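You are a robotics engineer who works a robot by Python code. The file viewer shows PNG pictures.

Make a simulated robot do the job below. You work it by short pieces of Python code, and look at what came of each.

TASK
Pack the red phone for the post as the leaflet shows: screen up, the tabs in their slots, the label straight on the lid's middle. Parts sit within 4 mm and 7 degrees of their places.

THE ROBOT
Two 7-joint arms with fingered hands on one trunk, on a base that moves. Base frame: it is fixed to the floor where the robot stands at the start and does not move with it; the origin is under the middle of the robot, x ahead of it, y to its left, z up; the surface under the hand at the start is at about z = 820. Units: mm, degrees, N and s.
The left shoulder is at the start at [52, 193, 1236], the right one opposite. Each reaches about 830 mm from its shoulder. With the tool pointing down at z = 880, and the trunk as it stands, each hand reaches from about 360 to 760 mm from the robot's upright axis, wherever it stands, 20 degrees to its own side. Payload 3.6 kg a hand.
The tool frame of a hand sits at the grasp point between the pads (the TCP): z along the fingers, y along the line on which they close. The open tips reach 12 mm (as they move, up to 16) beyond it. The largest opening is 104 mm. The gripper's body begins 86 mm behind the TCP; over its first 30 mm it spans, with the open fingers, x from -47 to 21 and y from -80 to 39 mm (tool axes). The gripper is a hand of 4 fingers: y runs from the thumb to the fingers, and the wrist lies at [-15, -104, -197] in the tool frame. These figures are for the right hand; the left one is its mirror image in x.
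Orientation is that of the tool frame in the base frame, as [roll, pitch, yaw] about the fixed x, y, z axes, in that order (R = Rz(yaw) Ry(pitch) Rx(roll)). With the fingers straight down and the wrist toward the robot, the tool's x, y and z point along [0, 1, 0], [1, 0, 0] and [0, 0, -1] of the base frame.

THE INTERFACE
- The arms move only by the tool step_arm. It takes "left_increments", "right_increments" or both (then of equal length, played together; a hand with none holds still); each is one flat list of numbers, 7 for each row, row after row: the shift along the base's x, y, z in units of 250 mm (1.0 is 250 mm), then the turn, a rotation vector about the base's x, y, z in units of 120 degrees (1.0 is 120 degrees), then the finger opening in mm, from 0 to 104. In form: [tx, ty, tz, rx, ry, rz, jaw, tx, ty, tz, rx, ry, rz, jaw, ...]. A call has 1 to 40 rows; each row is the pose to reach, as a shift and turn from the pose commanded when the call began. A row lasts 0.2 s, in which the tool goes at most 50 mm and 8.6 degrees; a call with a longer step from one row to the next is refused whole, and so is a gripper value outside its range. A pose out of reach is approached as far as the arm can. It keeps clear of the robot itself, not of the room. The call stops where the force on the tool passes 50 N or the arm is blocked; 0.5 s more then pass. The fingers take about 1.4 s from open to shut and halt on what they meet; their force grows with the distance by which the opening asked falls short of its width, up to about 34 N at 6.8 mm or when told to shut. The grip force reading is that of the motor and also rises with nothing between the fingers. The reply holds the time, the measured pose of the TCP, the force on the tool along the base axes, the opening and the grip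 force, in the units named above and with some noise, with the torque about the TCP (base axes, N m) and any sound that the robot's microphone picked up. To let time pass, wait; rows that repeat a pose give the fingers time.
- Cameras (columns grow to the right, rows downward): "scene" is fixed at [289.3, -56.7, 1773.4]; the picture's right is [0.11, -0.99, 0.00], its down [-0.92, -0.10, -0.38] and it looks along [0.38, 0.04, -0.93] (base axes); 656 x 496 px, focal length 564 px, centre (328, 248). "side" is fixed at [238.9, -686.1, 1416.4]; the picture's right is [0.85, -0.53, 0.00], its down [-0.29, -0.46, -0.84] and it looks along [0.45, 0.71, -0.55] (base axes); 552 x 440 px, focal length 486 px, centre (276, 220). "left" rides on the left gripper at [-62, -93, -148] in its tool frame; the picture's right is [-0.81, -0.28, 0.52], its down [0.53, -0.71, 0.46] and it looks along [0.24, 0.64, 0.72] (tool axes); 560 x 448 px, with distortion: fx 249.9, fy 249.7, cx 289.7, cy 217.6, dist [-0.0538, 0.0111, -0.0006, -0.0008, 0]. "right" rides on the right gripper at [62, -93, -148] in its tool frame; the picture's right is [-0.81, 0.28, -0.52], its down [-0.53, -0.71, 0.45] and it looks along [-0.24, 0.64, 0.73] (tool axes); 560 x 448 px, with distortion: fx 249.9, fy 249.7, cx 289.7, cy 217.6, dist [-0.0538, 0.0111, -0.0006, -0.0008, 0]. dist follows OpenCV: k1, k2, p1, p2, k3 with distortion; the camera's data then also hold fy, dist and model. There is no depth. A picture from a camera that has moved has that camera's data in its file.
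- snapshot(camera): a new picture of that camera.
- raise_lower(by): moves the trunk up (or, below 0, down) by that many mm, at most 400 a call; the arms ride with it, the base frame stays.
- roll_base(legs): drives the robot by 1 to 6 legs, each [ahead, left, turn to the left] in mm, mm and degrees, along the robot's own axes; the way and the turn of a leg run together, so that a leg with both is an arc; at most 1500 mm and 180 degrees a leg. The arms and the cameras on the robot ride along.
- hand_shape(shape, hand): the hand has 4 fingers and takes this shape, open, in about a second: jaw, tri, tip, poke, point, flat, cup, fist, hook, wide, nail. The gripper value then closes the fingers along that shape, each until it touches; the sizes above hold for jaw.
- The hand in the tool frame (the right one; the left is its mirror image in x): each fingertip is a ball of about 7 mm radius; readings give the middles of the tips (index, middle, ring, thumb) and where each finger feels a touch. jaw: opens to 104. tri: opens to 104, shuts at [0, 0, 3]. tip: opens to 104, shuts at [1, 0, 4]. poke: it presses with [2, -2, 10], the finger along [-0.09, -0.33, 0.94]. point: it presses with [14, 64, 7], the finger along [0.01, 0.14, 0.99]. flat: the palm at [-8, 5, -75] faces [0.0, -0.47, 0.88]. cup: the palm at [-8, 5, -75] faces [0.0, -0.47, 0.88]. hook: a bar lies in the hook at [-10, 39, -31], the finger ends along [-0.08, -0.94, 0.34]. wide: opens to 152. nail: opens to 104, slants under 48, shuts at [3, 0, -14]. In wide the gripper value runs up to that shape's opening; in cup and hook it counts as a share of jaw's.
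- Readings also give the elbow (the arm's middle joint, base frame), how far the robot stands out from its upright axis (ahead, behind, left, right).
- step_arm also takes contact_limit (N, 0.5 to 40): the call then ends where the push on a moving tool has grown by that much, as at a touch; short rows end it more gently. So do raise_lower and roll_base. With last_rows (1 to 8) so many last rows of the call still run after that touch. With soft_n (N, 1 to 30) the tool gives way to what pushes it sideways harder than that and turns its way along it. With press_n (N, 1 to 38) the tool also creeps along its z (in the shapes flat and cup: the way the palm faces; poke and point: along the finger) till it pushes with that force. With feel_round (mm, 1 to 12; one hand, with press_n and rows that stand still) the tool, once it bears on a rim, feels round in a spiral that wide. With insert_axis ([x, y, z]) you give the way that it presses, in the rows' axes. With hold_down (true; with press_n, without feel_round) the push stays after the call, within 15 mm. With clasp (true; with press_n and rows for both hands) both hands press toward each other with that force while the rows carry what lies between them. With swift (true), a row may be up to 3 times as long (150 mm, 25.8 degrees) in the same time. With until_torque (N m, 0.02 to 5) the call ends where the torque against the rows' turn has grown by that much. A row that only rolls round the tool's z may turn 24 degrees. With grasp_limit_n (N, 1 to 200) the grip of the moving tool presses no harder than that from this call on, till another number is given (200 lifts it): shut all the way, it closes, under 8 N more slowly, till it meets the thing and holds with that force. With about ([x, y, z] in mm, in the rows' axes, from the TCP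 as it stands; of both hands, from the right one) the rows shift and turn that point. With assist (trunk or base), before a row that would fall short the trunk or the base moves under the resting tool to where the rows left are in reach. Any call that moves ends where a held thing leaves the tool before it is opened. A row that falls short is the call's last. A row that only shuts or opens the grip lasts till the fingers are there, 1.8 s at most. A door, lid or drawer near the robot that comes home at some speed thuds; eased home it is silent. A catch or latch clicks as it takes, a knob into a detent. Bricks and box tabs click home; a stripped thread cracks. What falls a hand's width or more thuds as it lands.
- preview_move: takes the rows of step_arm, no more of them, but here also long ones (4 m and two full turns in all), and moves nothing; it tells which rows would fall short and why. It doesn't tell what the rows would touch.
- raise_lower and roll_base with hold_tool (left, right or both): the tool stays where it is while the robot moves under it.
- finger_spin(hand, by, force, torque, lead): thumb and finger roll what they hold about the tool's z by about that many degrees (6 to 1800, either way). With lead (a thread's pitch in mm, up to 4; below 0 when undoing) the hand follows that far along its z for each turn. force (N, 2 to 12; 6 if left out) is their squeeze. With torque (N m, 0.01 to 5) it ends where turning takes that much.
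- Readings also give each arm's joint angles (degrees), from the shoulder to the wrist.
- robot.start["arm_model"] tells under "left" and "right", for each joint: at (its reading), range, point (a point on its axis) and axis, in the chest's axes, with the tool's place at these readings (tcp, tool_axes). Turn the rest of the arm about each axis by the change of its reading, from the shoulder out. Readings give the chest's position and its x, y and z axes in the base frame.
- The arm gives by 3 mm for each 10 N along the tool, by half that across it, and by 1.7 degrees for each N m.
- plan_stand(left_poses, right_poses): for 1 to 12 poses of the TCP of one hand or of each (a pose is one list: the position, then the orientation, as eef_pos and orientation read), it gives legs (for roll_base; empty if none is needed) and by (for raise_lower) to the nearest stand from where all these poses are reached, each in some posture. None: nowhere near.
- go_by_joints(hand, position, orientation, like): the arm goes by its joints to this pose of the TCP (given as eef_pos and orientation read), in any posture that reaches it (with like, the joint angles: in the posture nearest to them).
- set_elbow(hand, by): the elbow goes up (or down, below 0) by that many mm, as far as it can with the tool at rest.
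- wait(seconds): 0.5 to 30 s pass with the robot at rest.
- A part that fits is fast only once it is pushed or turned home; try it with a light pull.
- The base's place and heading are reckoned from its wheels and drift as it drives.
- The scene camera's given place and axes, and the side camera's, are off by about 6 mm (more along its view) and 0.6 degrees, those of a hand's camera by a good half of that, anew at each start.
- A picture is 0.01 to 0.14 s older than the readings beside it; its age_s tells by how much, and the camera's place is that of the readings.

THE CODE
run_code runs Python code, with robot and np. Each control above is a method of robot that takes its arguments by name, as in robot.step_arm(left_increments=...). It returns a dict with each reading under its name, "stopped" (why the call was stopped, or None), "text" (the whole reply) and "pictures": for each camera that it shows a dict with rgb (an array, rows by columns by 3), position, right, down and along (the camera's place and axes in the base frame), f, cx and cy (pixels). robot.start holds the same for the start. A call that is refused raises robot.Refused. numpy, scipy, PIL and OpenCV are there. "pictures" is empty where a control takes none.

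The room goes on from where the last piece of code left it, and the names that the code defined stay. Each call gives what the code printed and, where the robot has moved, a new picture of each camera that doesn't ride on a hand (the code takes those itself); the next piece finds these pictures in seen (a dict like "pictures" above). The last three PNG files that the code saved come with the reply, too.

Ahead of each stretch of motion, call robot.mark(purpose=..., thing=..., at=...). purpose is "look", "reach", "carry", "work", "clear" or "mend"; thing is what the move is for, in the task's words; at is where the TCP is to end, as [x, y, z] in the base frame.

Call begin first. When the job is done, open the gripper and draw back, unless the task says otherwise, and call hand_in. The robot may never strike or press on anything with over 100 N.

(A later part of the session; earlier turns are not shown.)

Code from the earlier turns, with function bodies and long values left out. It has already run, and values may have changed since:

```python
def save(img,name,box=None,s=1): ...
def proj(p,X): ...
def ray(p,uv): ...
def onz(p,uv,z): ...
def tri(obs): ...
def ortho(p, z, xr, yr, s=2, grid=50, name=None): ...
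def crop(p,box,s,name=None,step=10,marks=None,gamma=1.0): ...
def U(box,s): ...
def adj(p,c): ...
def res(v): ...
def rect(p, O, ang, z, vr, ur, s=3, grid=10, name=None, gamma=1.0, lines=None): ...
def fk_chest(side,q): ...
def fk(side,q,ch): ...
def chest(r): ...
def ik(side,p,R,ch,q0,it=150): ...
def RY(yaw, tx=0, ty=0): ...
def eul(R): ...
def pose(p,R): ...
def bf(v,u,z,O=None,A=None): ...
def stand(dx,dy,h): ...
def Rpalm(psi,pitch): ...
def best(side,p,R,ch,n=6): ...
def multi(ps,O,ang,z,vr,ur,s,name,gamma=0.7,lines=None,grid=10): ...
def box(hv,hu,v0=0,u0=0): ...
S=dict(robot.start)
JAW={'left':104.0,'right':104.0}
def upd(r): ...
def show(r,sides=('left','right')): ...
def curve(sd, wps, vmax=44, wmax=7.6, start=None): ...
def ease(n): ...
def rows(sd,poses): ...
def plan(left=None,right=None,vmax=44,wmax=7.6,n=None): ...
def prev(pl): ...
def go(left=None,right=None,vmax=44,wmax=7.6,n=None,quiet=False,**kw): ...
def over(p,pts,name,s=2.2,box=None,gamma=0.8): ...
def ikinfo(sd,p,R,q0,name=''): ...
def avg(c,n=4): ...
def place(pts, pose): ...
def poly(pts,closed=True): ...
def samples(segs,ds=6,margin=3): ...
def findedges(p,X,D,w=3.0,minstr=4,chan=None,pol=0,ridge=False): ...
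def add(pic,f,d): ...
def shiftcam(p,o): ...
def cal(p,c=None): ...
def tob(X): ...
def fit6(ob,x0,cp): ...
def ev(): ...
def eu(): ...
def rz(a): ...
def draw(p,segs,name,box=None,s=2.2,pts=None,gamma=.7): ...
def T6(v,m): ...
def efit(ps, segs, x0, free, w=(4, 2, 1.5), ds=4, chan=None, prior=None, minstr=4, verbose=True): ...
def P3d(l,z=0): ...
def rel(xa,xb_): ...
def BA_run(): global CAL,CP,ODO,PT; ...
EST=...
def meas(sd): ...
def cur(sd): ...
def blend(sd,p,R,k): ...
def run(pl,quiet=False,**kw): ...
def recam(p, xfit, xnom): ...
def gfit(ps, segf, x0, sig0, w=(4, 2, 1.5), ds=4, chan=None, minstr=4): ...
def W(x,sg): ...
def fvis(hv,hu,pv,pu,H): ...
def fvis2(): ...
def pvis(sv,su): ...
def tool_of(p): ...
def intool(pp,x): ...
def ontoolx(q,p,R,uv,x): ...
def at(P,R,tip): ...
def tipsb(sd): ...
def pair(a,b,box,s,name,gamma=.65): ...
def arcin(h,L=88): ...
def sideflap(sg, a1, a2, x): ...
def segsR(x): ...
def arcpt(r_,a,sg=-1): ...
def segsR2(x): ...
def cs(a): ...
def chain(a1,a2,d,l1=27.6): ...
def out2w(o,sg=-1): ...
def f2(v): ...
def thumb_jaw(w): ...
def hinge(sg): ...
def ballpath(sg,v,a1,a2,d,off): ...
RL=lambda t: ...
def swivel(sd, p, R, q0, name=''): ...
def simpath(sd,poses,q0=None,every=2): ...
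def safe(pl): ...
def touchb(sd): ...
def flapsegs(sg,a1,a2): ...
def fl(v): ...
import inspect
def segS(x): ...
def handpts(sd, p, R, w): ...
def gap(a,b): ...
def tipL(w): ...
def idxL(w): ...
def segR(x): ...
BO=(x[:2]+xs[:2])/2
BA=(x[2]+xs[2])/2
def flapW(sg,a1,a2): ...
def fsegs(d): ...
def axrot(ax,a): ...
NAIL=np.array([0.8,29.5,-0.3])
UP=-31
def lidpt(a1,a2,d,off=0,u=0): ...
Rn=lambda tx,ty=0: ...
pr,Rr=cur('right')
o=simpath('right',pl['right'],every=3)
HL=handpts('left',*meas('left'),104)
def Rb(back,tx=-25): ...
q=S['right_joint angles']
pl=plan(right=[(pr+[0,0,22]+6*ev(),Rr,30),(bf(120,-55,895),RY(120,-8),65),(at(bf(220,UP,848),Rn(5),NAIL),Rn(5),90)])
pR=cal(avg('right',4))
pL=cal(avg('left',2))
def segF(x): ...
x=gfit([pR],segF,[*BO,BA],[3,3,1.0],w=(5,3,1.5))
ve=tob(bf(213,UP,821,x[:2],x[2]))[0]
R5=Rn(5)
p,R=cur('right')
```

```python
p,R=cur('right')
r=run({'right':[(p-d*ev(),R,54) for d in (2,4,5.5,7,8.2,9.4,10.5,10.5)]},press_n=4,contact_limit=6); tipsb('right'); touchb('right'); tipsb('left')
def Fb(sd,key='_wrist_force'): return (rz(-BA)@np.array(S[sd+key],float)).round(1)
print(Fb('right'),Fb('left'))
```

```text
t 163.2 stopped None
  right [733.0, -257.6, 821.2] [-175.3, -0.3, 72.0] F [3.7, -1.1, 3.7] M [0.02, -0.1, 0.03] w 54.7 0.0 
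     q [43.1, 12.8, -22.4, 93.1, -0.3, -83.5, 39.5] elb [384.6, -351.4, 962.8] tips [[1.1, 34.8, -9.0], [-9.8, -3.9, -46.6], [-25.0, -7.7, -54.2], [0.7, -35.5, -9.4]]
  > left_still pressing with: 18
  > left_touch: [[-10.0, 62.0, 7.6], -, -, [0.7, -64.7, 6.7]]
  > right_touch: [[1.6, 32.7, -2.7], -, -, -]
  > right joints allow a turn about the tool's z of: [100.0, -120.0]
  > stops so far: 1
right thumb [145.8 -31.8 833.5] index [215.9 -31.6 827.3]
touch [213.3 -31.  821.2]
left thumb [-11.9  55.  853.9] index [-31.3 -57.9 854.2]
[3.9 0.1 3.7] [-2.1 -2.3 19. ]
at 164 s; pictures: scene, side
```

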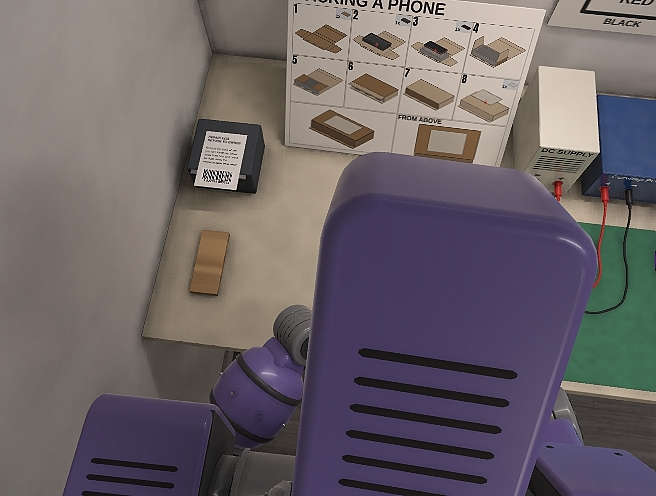

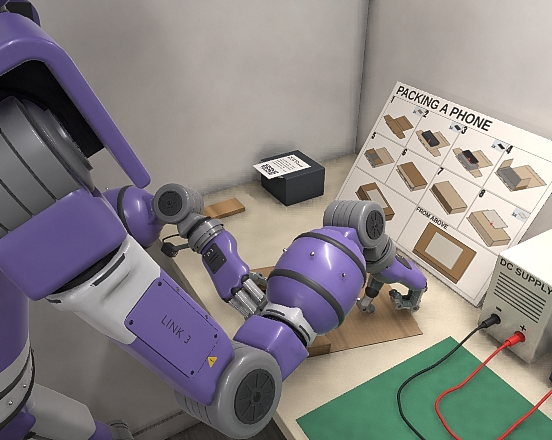

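```python
r=upd(robot.wait(seconds=0.5)); p1,R=meas('right'); p0=(p1+cur('right')[0])/2; print(tob(p1),tob(p0),Fb('right','_mean force'))
R=R5; EST['right']=(p0,cur('right')[1]); R=cur('right')[1]
def tipoff(h,L=145.): return -(L-np.sqrt(L*L-h*h))*ev()+np.array([0,0,h])
ps=[(p0-1.4*ev(),R,54)]+[(p0-1.6*ev()+tipoff(h)+[0,0,0.8],R,54) for h in (1,4,10,18,28,38,45,45)]
robot.mark(purpose='work',thing='lid of the box',at=[float(v) for v in ps[-1][0]])
r=run({'right':ps}); tipsb('right'); touchb('right')
r=upd(robot.wait(seconds=0.5)); print(Fb('right','_mean force'),Fb('left','_mean force'))
pR=cal(avg('right',2)); pL=cal(avg('left',2)); pS=cal(avg('side',2))
crop(pR,(0,0,560,448),2.2,'a.png',gamma=.65,step=20); crop(pS,(290,250,440,370),7,'b.png',gamma=.7); crop(pL,(200,260,400,448),5,'c.png',gamma=.65,step=20)
```

```text
[181.30057152 -32.26555973 821.5       ] [180.87217971 -32.40332931 821.35      ] [5.1 0.7 2.2]
t 168.8 stopped None
  right [725.7, -254.9, 867.5] [-175.1, -0.2, 72.1] F [7.5, -2.4, 2.0] M [-0.02, -0.06, 0.03] w 54.1 0.1 
     q [44.7, 12.9, -21.4, 100.4, 0.6, -92.2, 38.3] elb [394.6, -350.7, 965.4] tips [[0.3, 33.2, -10.3], [-9.8, -3.9, -46.6], [-25.0, -7.7, -54.2], [0.7, -35.5, -9.4]]
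  > left_still pressing with: 18
  > left_touch: [[-10.3, 61.6, 8.1], -, -, [-0.5, -63.7, 7.6]]
  > right_touch: [[-5.0, 32.0, -2.4], -, -, -]
  > right joints allow a turn about the tool's z of: [120.0, -140.0]
  > stops so far: 1
right thumb [138.1 -31.5 879.9] index [206.6 -32.  874.9]
touch [204.7 -37.2 867.1]
[7.7 0.2 2.2] [-3.  -1.9 19.3]
at 174 s; pictures: scene, side, a.png, b.png, c.png
```

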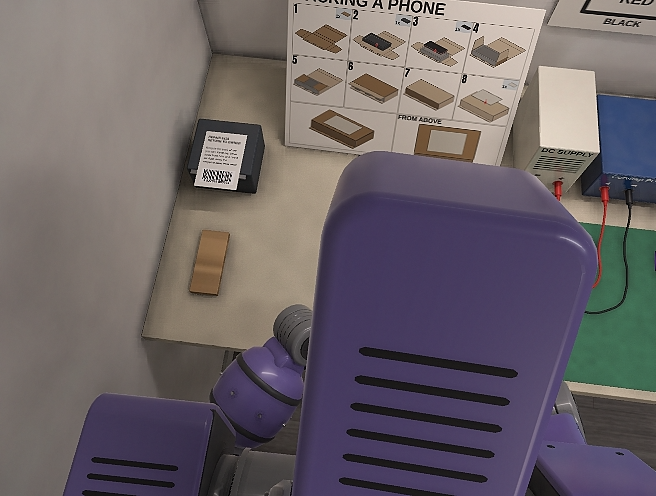

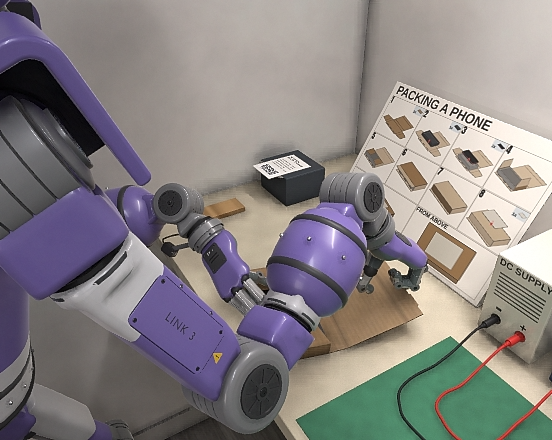

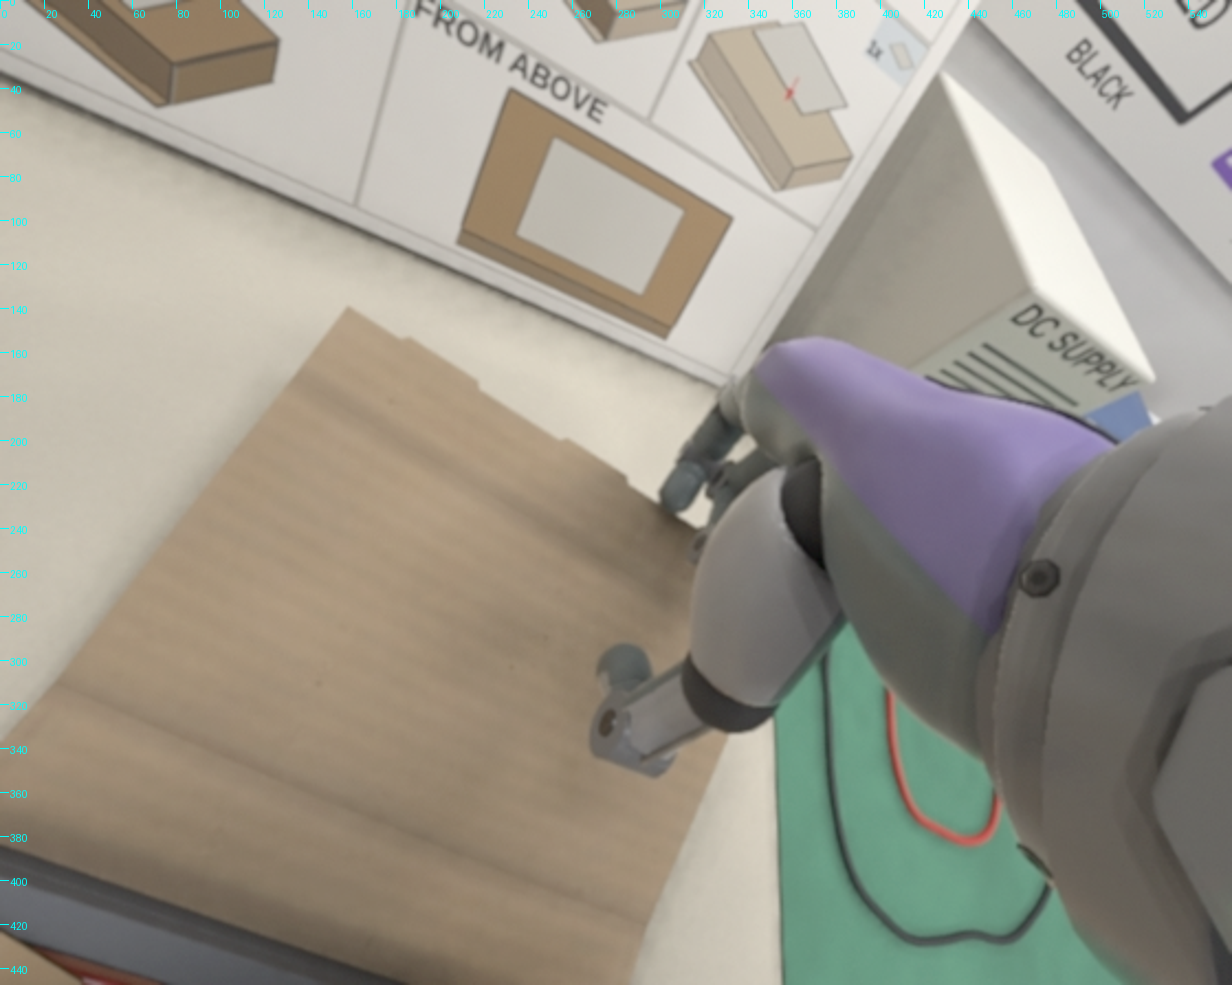

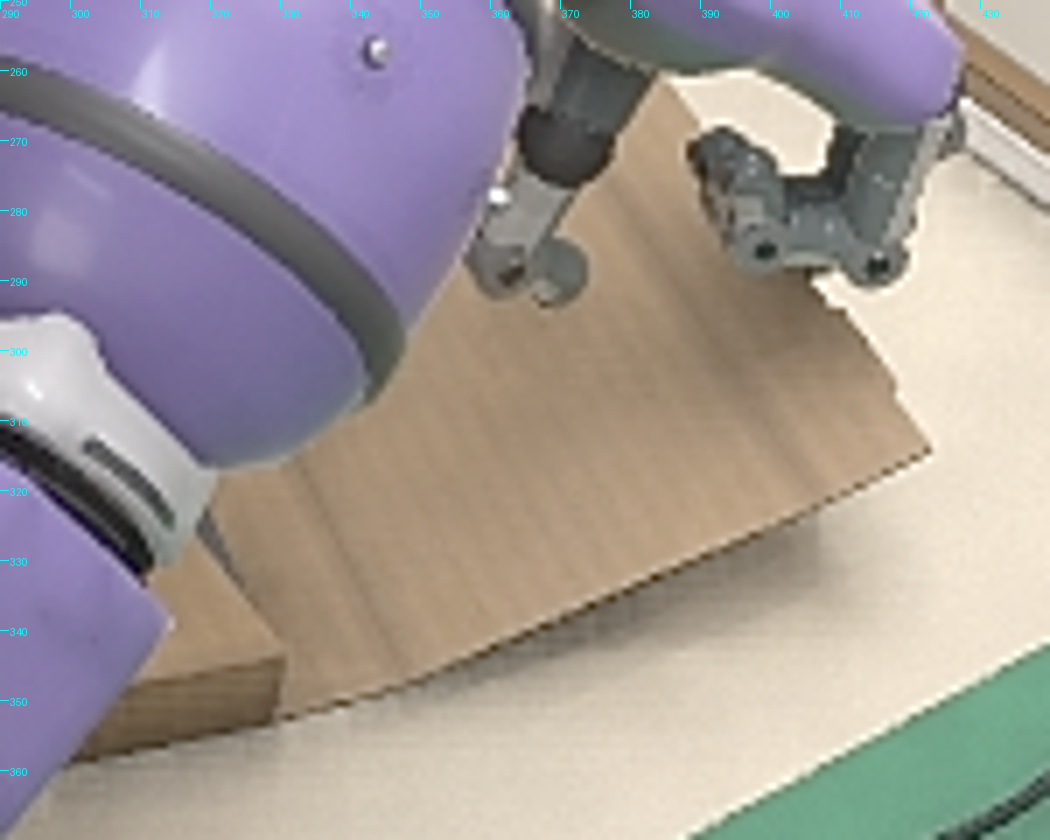

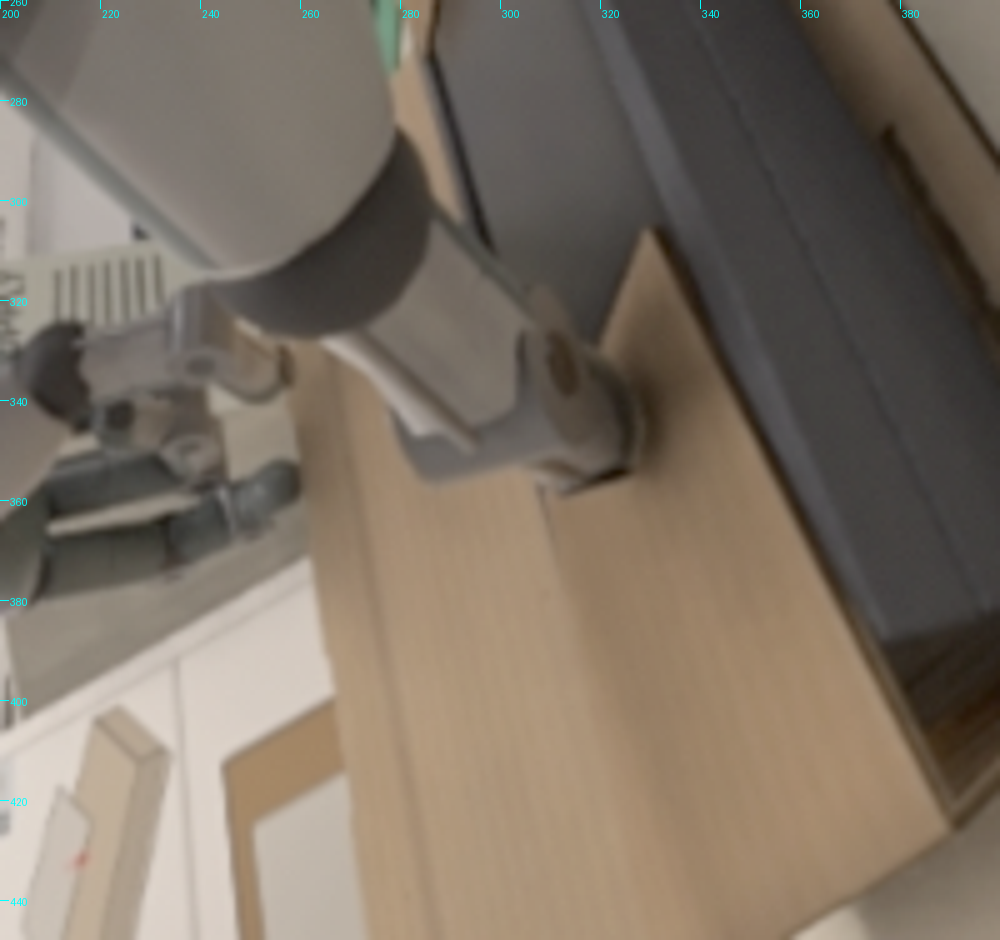

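```python
BO=np.array([571.0,-172.3]); BA=-17.75
def lidch(a1,a2,a3):
    k=np.array([50.7,820.8]); k1=k+30.9*cs(a1); k2=k1+102.7*cs(a2); k3=k2+28.7*cs(a3); return k,k1,k2,k3
def segLid(x):
    f=lambda k,u,dz=0: bf(k[0],u,k[1]+dz,x[:2],x[2]); k,k1,k2,k3=lidch(*x[3:6])
    sR=[(f(k3,-95.8),f(k2,-95.8)),(f(k2,-95.8),f(k1,-95.8)),(f(k1,-95.8),f(k,-95.8))]
    sS=[(f(k3,-95.8,-.8),f(k2,-95.8,-.8)),(f(k2,-95.8,-.8),f(k1,-95.8,-.8)),(f(k1,-95.8,-.8),f(k,-95.8,-.8)),(f(k,-95.8,-.8),f(k-[45,0],-95.8,-.8)),(f(k3,-94,.8),f(k3,-78,.8))]
    return [sS]
x=gfit([pS],segLid,[*BO,BA,8,18,19],[2,2,0.2,10,10,10],w=(3,2,1.5),ds=3); print(x)
draw(pS,segLid(x)[0],'a.png',(290,290,440,370),7)
def segLR(x):
    f=lambda k,u,dz=.8: bf(k[0],u,k[1]+dz,x[:2],x[2]); k,k1,k2,k3=lidch(*x[3:6])
    return [[(f(k3,95.8),f(k2,95.8)),(f(k2,95.8),f(k1,95.8)),(f(k3,94),f(k3,78)),(f(k3,46),f(k3,16)),(f((k1+k2)/2,-95.8),f(k1,-95.8)),(f(k1,-95.8),f((k+k1)/2,-95.8))]]
x2=gfit([pR],segLR,x,[2,2,0.5,10,10,10],w=(5,3,1.5),ds=3); print(x2)
draw(pR,segLR(x2)[0],'b.png',(0,120,400,448),3)
```

```text
seg res [(0, 9, 0.2), (1, 34, -0.1), (2, 10, 0.6), (3, 14, -0.1), (4, 5, -0.0)]
[ 570.54836823 -172.3792889   -17.8078749     9.3266168    18.16260746
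   15.73706403]
   seg res [(0, 9, -0.0), (1, 34, 0.0), (2, 5, -0.0), (3, 10, 0.0), (4, 17, 0.0), (5, 5, 0.1)]
[ 569.11683377 -172.44618789  -17.64012895    5.50873189   18.10388068
   21.44014433]
at 174 s; pictures: a.png, b.png
```

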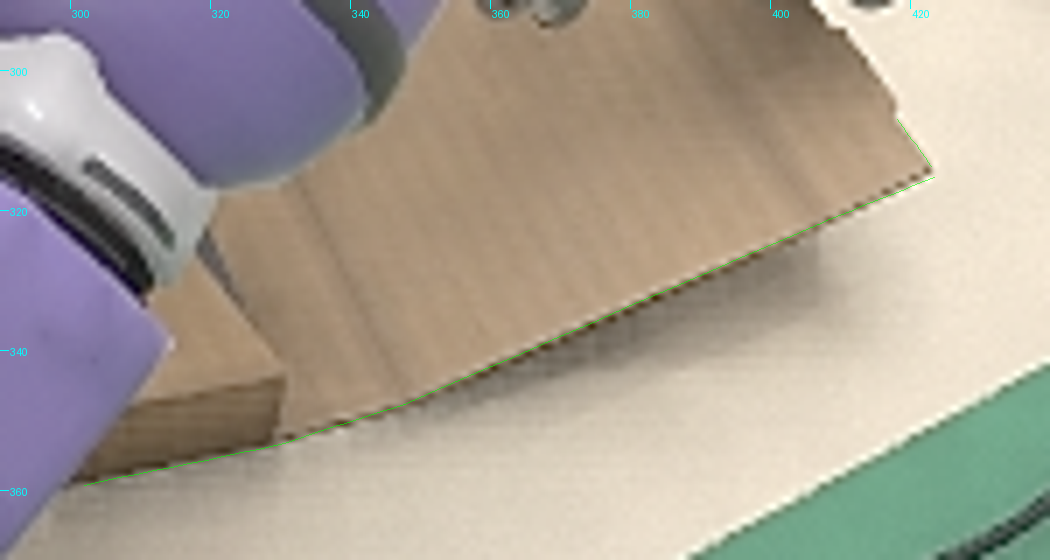

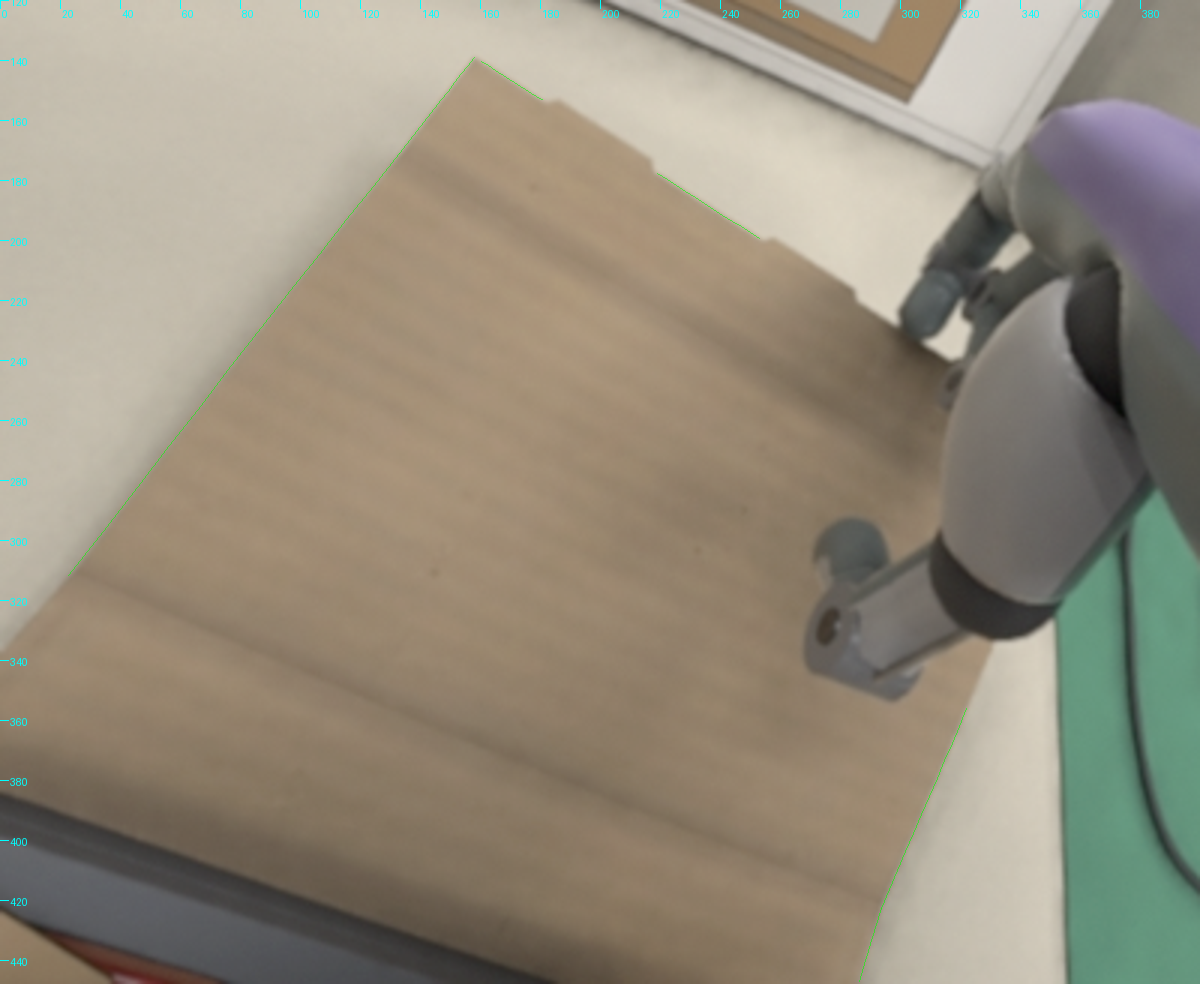

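```python
CN=np.array([0,31.7,-2.2])
p,R=cur('right'); c0=tob(p+R@CN); pm,Rm=meas('right'); print(c0,tob(pm+Rm@CN))
KV,KZ=81.0,820.8
rho0=np.hypot(c0[0]-KV,c0[2]-KZ); th0=np.degrees(np.arctan2(c0[2]-KZ,c0[0]-KV)); print(rho0,th0)
def pry(th,rho,tx):
    R=Rn(tx); o=rho*cs(th); return (at(bf(KV+o[0],c0[1],KZ+o[1]),R,CN),R,54)
ps=[pry(th,rho0+dr,tx) for th,dr,tx in((24,0,4.5),(30,-.2,3.5),(37,-.5,2),(44,-.8,0),(50,-1,-2),(55,-1,-3.5),(55,-1,-3.5))]
robot.mark(purpose='work',thing='lid of the box',at=[float(v) for v in ps[-1][0]])
r=run({'right':ps}); tipsb('right'); touchb('right'); print(Fb('right'),S.get('right_mean force'))
pR=cal(avg('right',1)); pS=cal(avg('side',1))
crop(pR,(0,0,560,448),2,'a.png',gamma=.65,step=20); crop(pS,(290,220,440,370),6,'b.png',gamma=.7)
```

```text
[203.95710705 -31.73796539 866.84080366] [204.48155886 -31.47143429 867.29515214]
131.29434783904597 20.528214431182604
t 176.4 stopped None
  right [681.8, -239.9, 924.4] [176.2, -0.1, 71.8] F [5.2, -1.7, 6.1] M [-0.02, -0.19, -0.07] w 54.1 0.0 
     q [39.6, 14.1, -25.0, 120.2, -7.2, -100.7, 41.0] elb [364.8, -354.5, 956.3] tips [[0.1, 33.0, -9.4], [-9.8, -3.9, -46.6], [-25.0, -7.7, -54.2], [0.7, -35.5, -9.4]]
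  > left_still pressing with: 18
  > left_touch: [[-9.7, 60.4, 9.5], -, -, [0.2, -64.0, 7.7]]
  > right_touch: [[3.7, 31.0, -1.0], -, -, -]
  > right joints allow a turn about the tool's z of: [60.0, -240.0]
  > stops so far: 1
right thumb [ 90.1 -29.6 931.4] index [158.4 -30.8 936. ]
touch [157.  -27.2 927.5]
[ 5.5 -0.   6.1] [7.38, -2.15, 2.2]
at 178 s; pictures: scene, side, a.png, b.png
```

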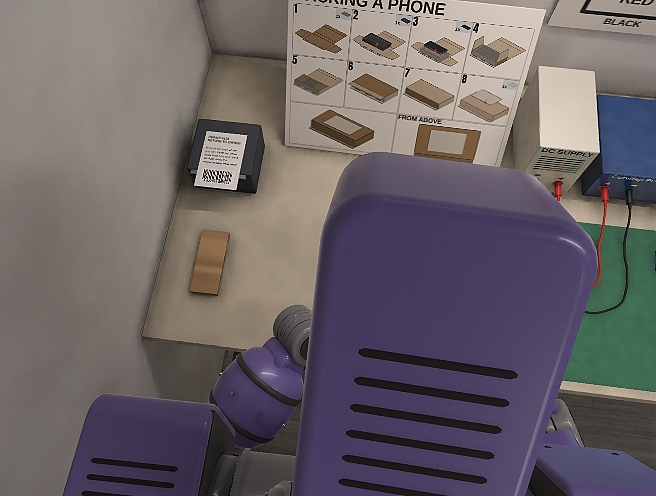

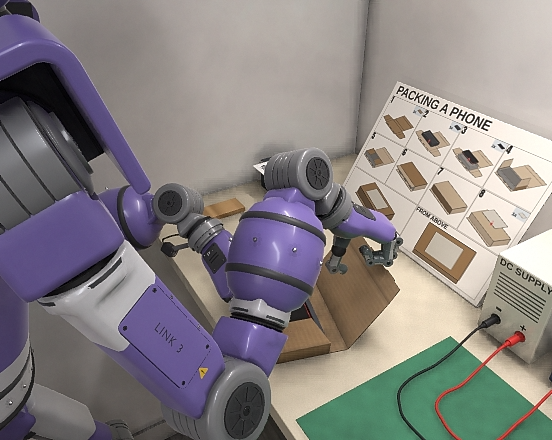

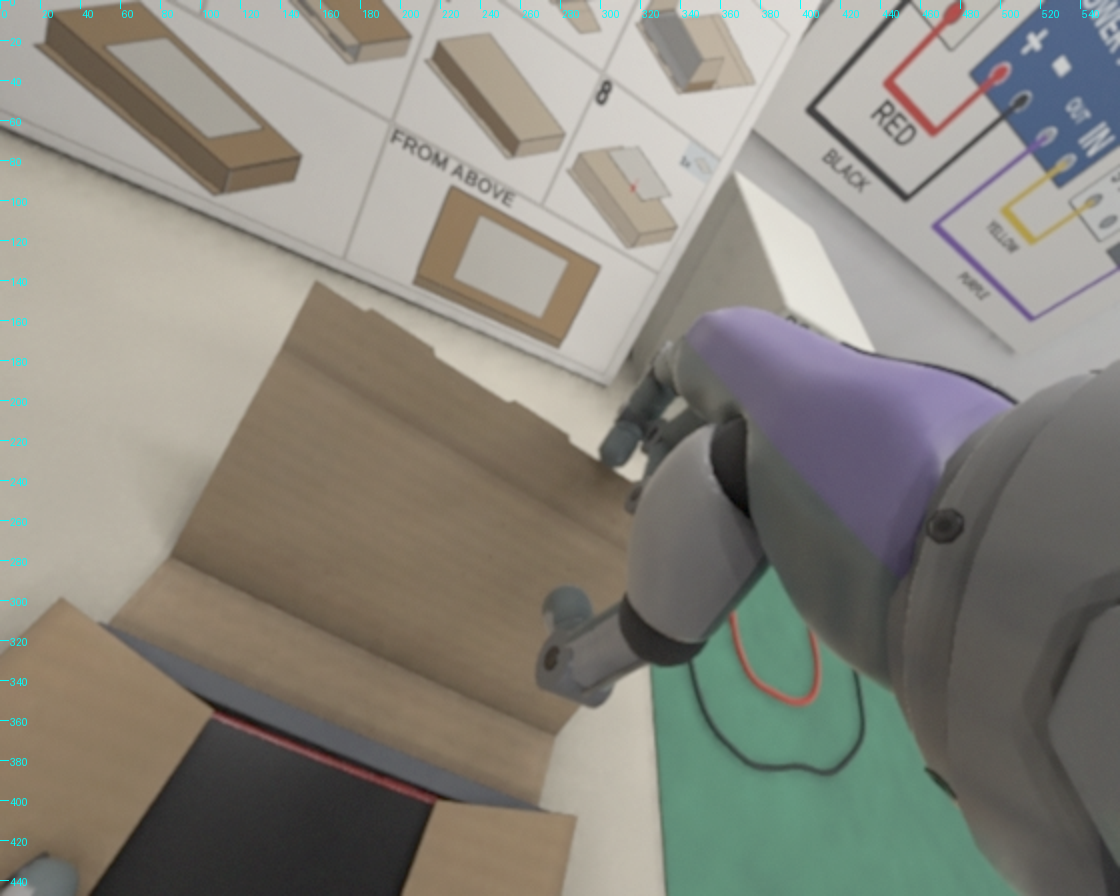

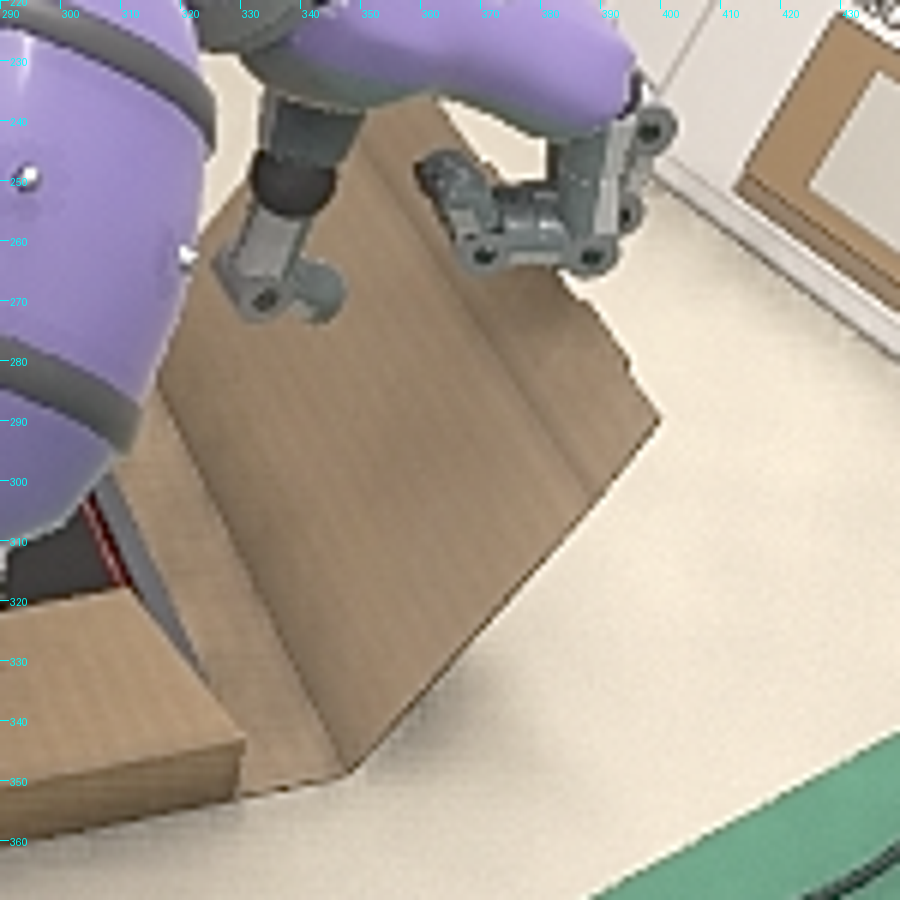

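```python
ps=[pry(th,rho0+dr,tx) for th,dr,tx in((60,-1.1,-5),(68,-1.3,-8),(76,-1.5,-11),(83,-1.6,-13.5),(88,-1.7,-15),(89.5,-1.7,-15.5))]
print([gap(handpts('right',*x_),handpts('left',*meas('left'),104))[0] for x_ in ps]); simpath('right',ps,every=5)
robot.mark(purpose='work',thing='lid of the box',at=[float(v) for v in ps[-1][0]])
r=run({'right':ps}); tipsb('right'); touchb('right'); print(Fb('right'))
pS1=cal(avg('side',1))
if not r['stopped']:
    ps=[pry(th,rho0+dr,tx) for th,dr,tx in((85,-1.4,-14),(75,-.8,-10),(64,0,-6),(54,1.5,-2),(47,6,1),(44,16,2))]
    robot.mark(purpose='clear',thing='lid of the box',at=[float(v) for v in ps[-1][0]])
    r=run({'right':ps}); tipsb('right'); print(Fb('right'))
pR=cal(avg('right',1)); pS=cal(avg('side',1))
crop(pR,(0,0,560,448),2,'a.png',gamma=.65,step=20); crop(pS,(290,220,440,370),6,'b.png',gamma=.7); crop(pS1,(240,200,440,370),5,'c.png',gamma=.7)
```

```text
[np.float64(88.3), np.float64(77.0), np.float64(65.5), np.float64(55.6), np.float64(48.4), np.float64(45.4)]
    0 [  38.   14.  -26.  123.   -9. -101.   41.] 0.0 [ 358. -356.  953.]
    5 [  28.   17.  -37.  137.  -25. -100.   47.] 0.0 [ 304. -367.  939.]
t 180.5 stopped None
  right [610.0, -217.0, 941.7] [164.1, 0.1, 72.2] F [1.2, 0.5, 9.5] M [-0.06, -0.28, -0.02] w 54.1 0.1 
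     q [28.3, 17.3, -37.4, 137.3, -26.1, -100.5, 47.4] elb [305.1, -367.9, 938.4] tips [[0.1, 33.0, -9.4], [-9.8, -3.9, -46.6], [-25.0, -7.7, -54.2], [0.7, -35.5, -9.4]]
  > left_still pressing with: 18
  > left_touch: [[-9.8, 59.8, 9.6], -, -, [-0.9, -64.8, 8.3]]
  > right_touch: [[3.3, 29.9, -1.5], -, -, -]
  > right joints allow a turn about the tool's z of: [60.0, -310.0]
  > stops so far: 1
right thumb [ 14.1 -30.  941. ] index [ 79.9 -30.6 959.8]
touch [ 79.1 -27.4 951.3]
[1.  0.8 9.5]
t 183.2 stopped None
  right [707.1, -248.7, 919.7] [-177.3, 0.1, 72.5] F [-0.1, 0.6, 0.3] M [0.01, 0.0, 0.01] w 54.3 0.1 
     q [45.6, 13.1, -21.4, 110.6, -0.2, -101.5, 37.5] elb [398.1, -348.9, 970.2] tips [[0.1, 33.0, -9.4], [-9.8, -3.9, -46.6], [-25.0, -7.7, -54.2], [0.7, -35.5, -9.4]]
  > left_still pressing with: 18
  > left_touch: [[-10.4, 59.8, 8.5], -, -, [-1.3, -63.9, 8.4]]
  > right joints allow a turn about the tool's z of: [70.0, -220.0]
  > stops so far: 1
right thumb [117.9 -30.7 930.8] index [186.3 -31.  927.5]
[-0.3  0.5  0.3]
at 185 s; pictures: scene, side, a.png, b.png, c.png
```

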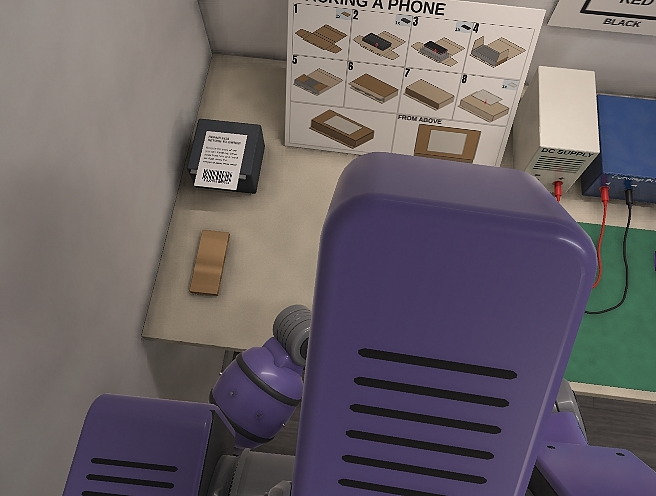

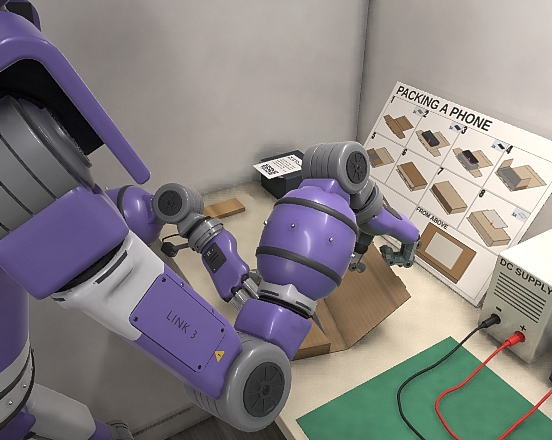

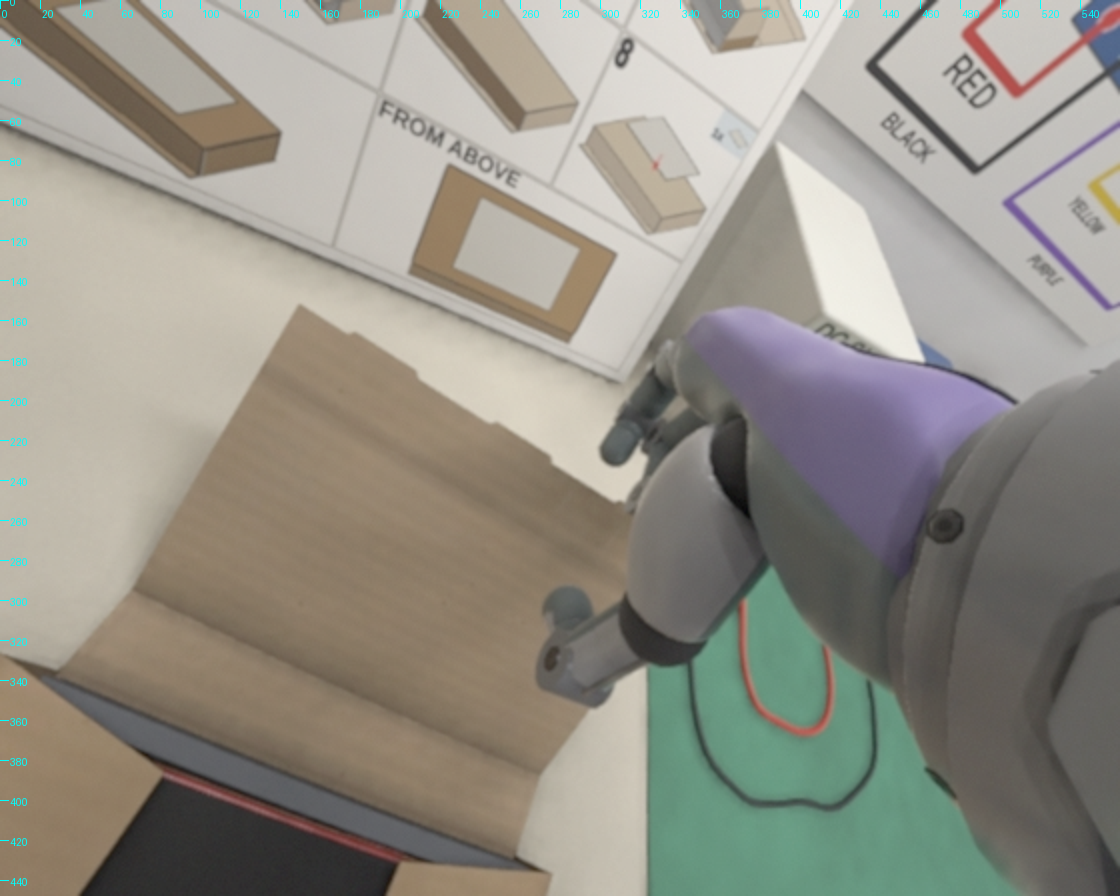

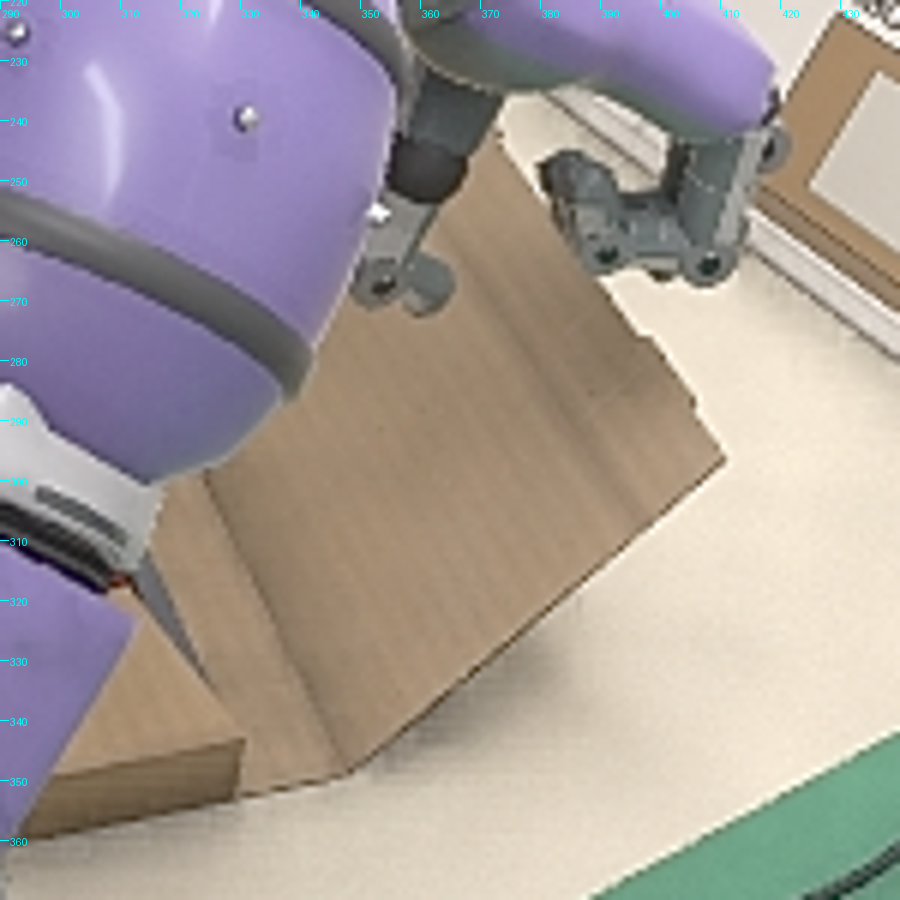

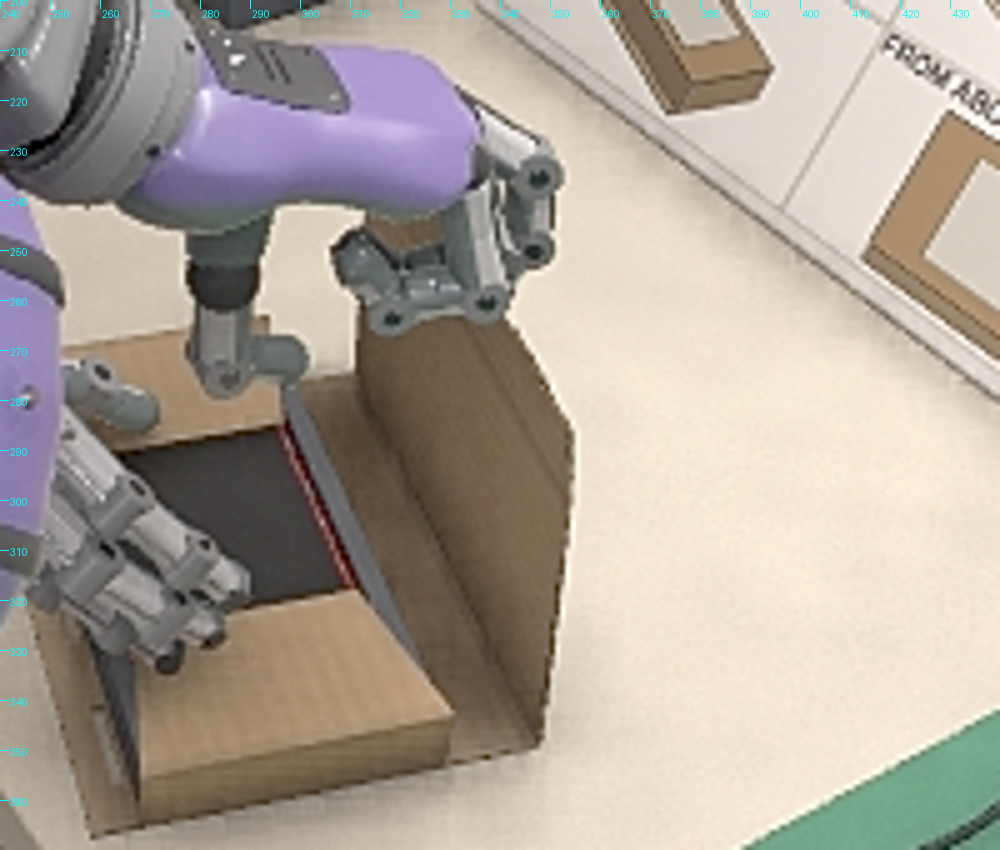

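```python
pR=cal(avg('right',3)); pS=cal(avg('side',2))
x=gfit([pS],segLid,[*BO,BA,0,43,43],[2,2,0.2,1,10,10],w=(4,2,1.5),ds=3); print(x)
def segLR(x):
    f=lambda k,u,dz=.6: bf(k[0],u,k[1]+dz,x[:2],x[2]); k,k1,k2,k3=lidch(*x[3:6])
    return [[(f(k3,95.8),f(k2,95.8)),(f(k2,95.8),f(k1,95.8)),(f(k1,95.8),f(k,95.8)),(f(k3,94),f(k3,78)),(f(k3,46),f(k3,16)),(f(k1+.3*(k2-k1),-95.8),f(k1,-95.8)),(f(k1,-95.8),f(k,-95.8)),(f(k1,90,1),f(k1,-90,1))]]
x2=gfit([pR],segLR,x,[2,2,0.5,1,10,10],w=(4,2,1.5),ds=3); print(x2)
draw(pR,segLR(x2)[0],'b.png',(0,120,400,448),3)
print(tob([*x[:2],0]),tob([*x2[:2],0]))
```

```text
seg res [(0, 9, -0.0), (1, 34, -0.3), (2, 10, 0.3), (3, 14, -0.0), (4, 5, -0.2)]
[ 569.50172511 -171.87713972  -17.73956175    1.3445963    42.06768557
   43.37843759]
   seg res [(0, 9, 0.3), (1, 34, -0.1), (2, 10, -0.2), (3, 5, -0.3), (4, 10, -0.1), (5, 10, 0.0), (6, 10, 0.4), (7, 59, 0.1)]
[ 570.21318021 -172.94431796  -17.8417455     0.81737454   43.42009211
   47.78722273]
[-1.55586571 -0.05404016  0.        ] [-0.55293432 -0.85351898  0.        ]
at 189 s; pictures: b.png
```

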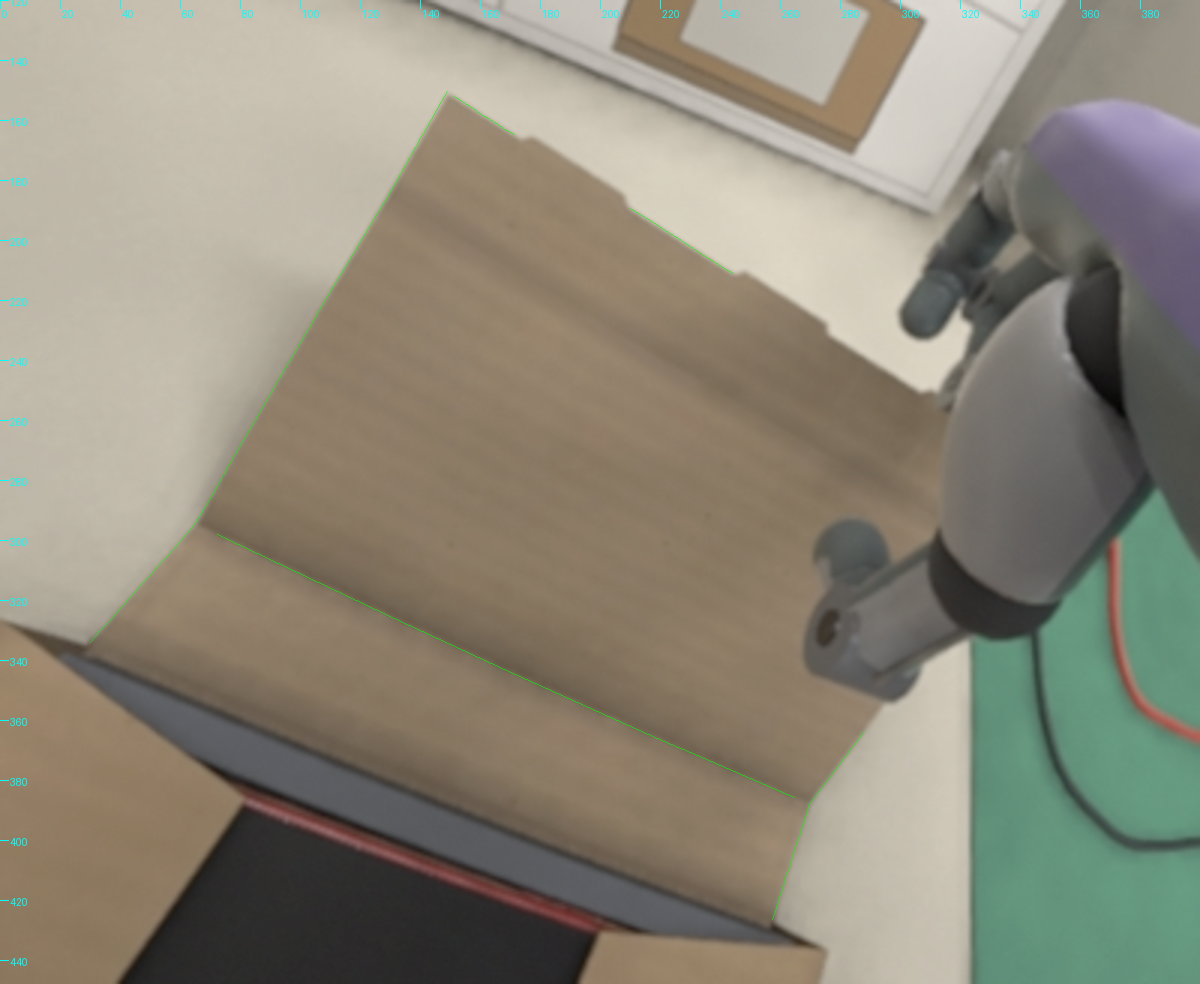

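```python
BO=np.array([569.9,-172.6]); BA=-17.8
def lidgap(H,a1,a2,a3=None):
    # smallest distance from hand spheres to the lid and front wall
    C=tob(H[0]); k,k1,k2,k3=lidch(a1,a2,a2 if a3 is None else a3); k3=k2+(k3-k2)*31.2/28.7; best=[]
    for a,b in((k1,k2),(k2,k3)):
        q=C[:,[0,2]]; t=np.clip((q-a)@(b-a)/((b-a)@(b-a)),0,1); d=np.linalg.norm(q-a-t[:,None]*(b-a),axis=1)
        best.append(np.hypot(d,np.maximum(np.abs(C[:,1])-95.8,0))-H[1]-.8)
    d=np.minimum(*best); return round(float(d.min()),1),int(d.argmin())
HL=handpts('left',*meas('left'),104)
print('left hand vs lid',[(a1,a2,lidgap(HL,a1,a2)) for a1,a2 in((90,135),(90,140),(90,145),(80,135),(80,140),(70,135),(70,140))])
W_=64; TT=thumb_jaw(W_); UT=-50
pr,Rr=cur('right')
def tp(v,z,bk,u=UT,w=W_,tx=-25): R=Rb(bk,tx); return (at(bf(v,u,z),R,thumb_jaw(w)),R,w)
w1=[(pr+[0,0,22]+6*ev(),RY(90+BA+14,0),104)]
w2=[(bf(178,-28,950),RY(125,-10),85),tp(198,925,8),tp(186,875,17),tp(168,838,24),tp(130,832,34),tp(103,830.5,37)]
st=(w1[0][0],w1[0][1],104); f_,L=curve('right',w2,start=st); n=int(np.ceil(L+1.3)); ps=[f_(s_) for s_ in ease(n)]
o=simpath('right',[w1[0]]+ps,every=0)
for x_,oo in zip(ps,o[1:]):
    H=handpts('right',*x_); a=43
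    while lidgap(H,0,a)[0]<0 and a<100: a+=1
    print(tob(x_[0]+x_[1]@thumb_jaw(x_[2])).round(),'gap',lidgap(H,0,43),'lid pushed to',a,lidgap(H,0,a)[1],'zmin',round((H[0][:,2]-H[1]).min()),'xmax',round((H[0][:,0]+H[1]).max()),round(oo[1],3),oo[0].round())
```

```text
left hand vs lid [(90, 135, (10.1, 51)), (90, 140, (3.6, 51)), (90, 145, (-6.9, 33)), (80, 135, (15.5, 51)), (80, 140, (7.5, 33)), (70, 135, (19.5, 24)), (70, 140, (10.3, 32))]
[107. -49. 941.] gap (38.7, 0) lid pushed to 43 0 zmin 932 xmax 788 0.0 [ 46.  18. -19. 114.  13. -95.  24.]
[114. -54. 941.] gap (39.7, 0) lid pushed to 43 0 zmin 933 xmax 791 0.0 [ 46.  20. -17. 114.  19. -91.  19.]
[122. -59. 941.] gap (40.4, 0) lid pushed to 43 0 zmin 933 xmax 793 0.0 [ 45.  23. -16. 113.  25. -86.  13.]
[130. -62. 941.] gap (40.8, 0) lid pushed to 43 0 zmin 932 xmax 795 0.0 [ 45.  25. -15. 112.  31. -82.   6.]
[139. -65. 940.] gap (38.7, 36) lid pushed to 43 36 zmin 932 xmax 796 0.0 [ 45.  26. -14. 110.  38. -79.  -1.]
[148. -66. 939.] gap (31.7, 36) lid pushed to 43 36 zmin 931 xmax 797 0.0 [ 46.  28. -14. 107.  45. -76.  -9.]
[158. -66. 938.] gap (24.1, 36) lid pushed to 43 36 zmin 929 xmax 799 0.0 [ 47.  29. -13. 103.  55. -73. -18.]
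[168. -64. 936.] gap (16.7, 36) lid pushed to 43 36 zmin 927 xmax 802 0.0 [ 49.  29. -12.  97.  64. -73. -28.]
[178. -60. 933.] gap (11.8, 36) lid pushed to 43 36 zmin 925 xmax 805 0.0 [ 51.  29. -12.  90.  72. -74. -37.]
[188. -57. 931.] gap (10.9, 36) lid pushed to 43 36 zmin 922 xmax 809 0.0 [ 55.  28. -12.  81.  79. -77. -47.]
[195. -53. 927.] gap (12.3, 36) lid pushed to 43 36 zmin 919 xmax 809 0.0 [ 58.  26. -12.  72.  85. -81. -57.]
[196. -50. 918.] gap (8.1, 36) lid pushed to 43 36 zmin 909 xmax 812 0.0 [ 62.  25. -13.  63.  88. -85. -63.]
[187. -50. 878.] gap (0.9, 41) lid pushed to 43 41 zmin 869 xmax 814 0.001 [ 62.  22. -14.  53.  89. -85. -67.]
[171. -50. 841.] gap (4.7, 6) lid pushed to 43 6 zmin 832 xmax 810 0.0 [ 64.  20. -15.  41.  89. -87. -71.]
[147. -50. 833.] gap (-4.7, 60) lid pushed to 47 60 zmin 825 xmax 798 0.0 [ 62.  20. -15.  41.  91. -89. -67.]
[120. -50. 831.] gap (-13.9, 60) lid pushed to 54 59 zmin 823 xmax 779 0.0 [ 58.  20. -14.  47.  92. -90. -60.]
[103. -50. 830.] gap (-16.5, 42) lid pushed to 59 41 zmin 822 xmax 765 0.0 [ 54.  21. -14.  52.  93. -90. -57.]
at 189 s; pictures: none, as the robot has not moved
```

```python
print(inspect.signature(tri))
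pC=cal(ps_['scene']) if 'ps_' in globals() else cal(avg('scene',1))
X=tri([(pC,(970/1.8,262/1.8)),(pS,(1100/2.2,563/2.2))]) 
print(X)
Xz=X[0] if isinstance(X,tuple) else X
print(onz(pC,(1078/1.8,273/1.8),Xz[2]), onz(pS,(1165/2.2,797/2.2),822))
print(tri([(pC,(1005/1.8,345/1.8)),(pS,(1120/2.2,752/2.2))]))
```

```text
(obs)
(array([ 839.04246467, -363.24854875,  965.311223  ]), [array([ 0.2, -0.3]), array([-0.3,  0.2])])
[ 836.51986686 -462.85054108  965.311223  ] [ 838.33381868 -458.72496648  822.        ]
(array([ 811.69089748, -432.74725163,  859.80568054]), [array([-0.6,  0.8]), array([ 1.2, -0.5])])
at 191 s; pictures: none, as the robot has not moved
```

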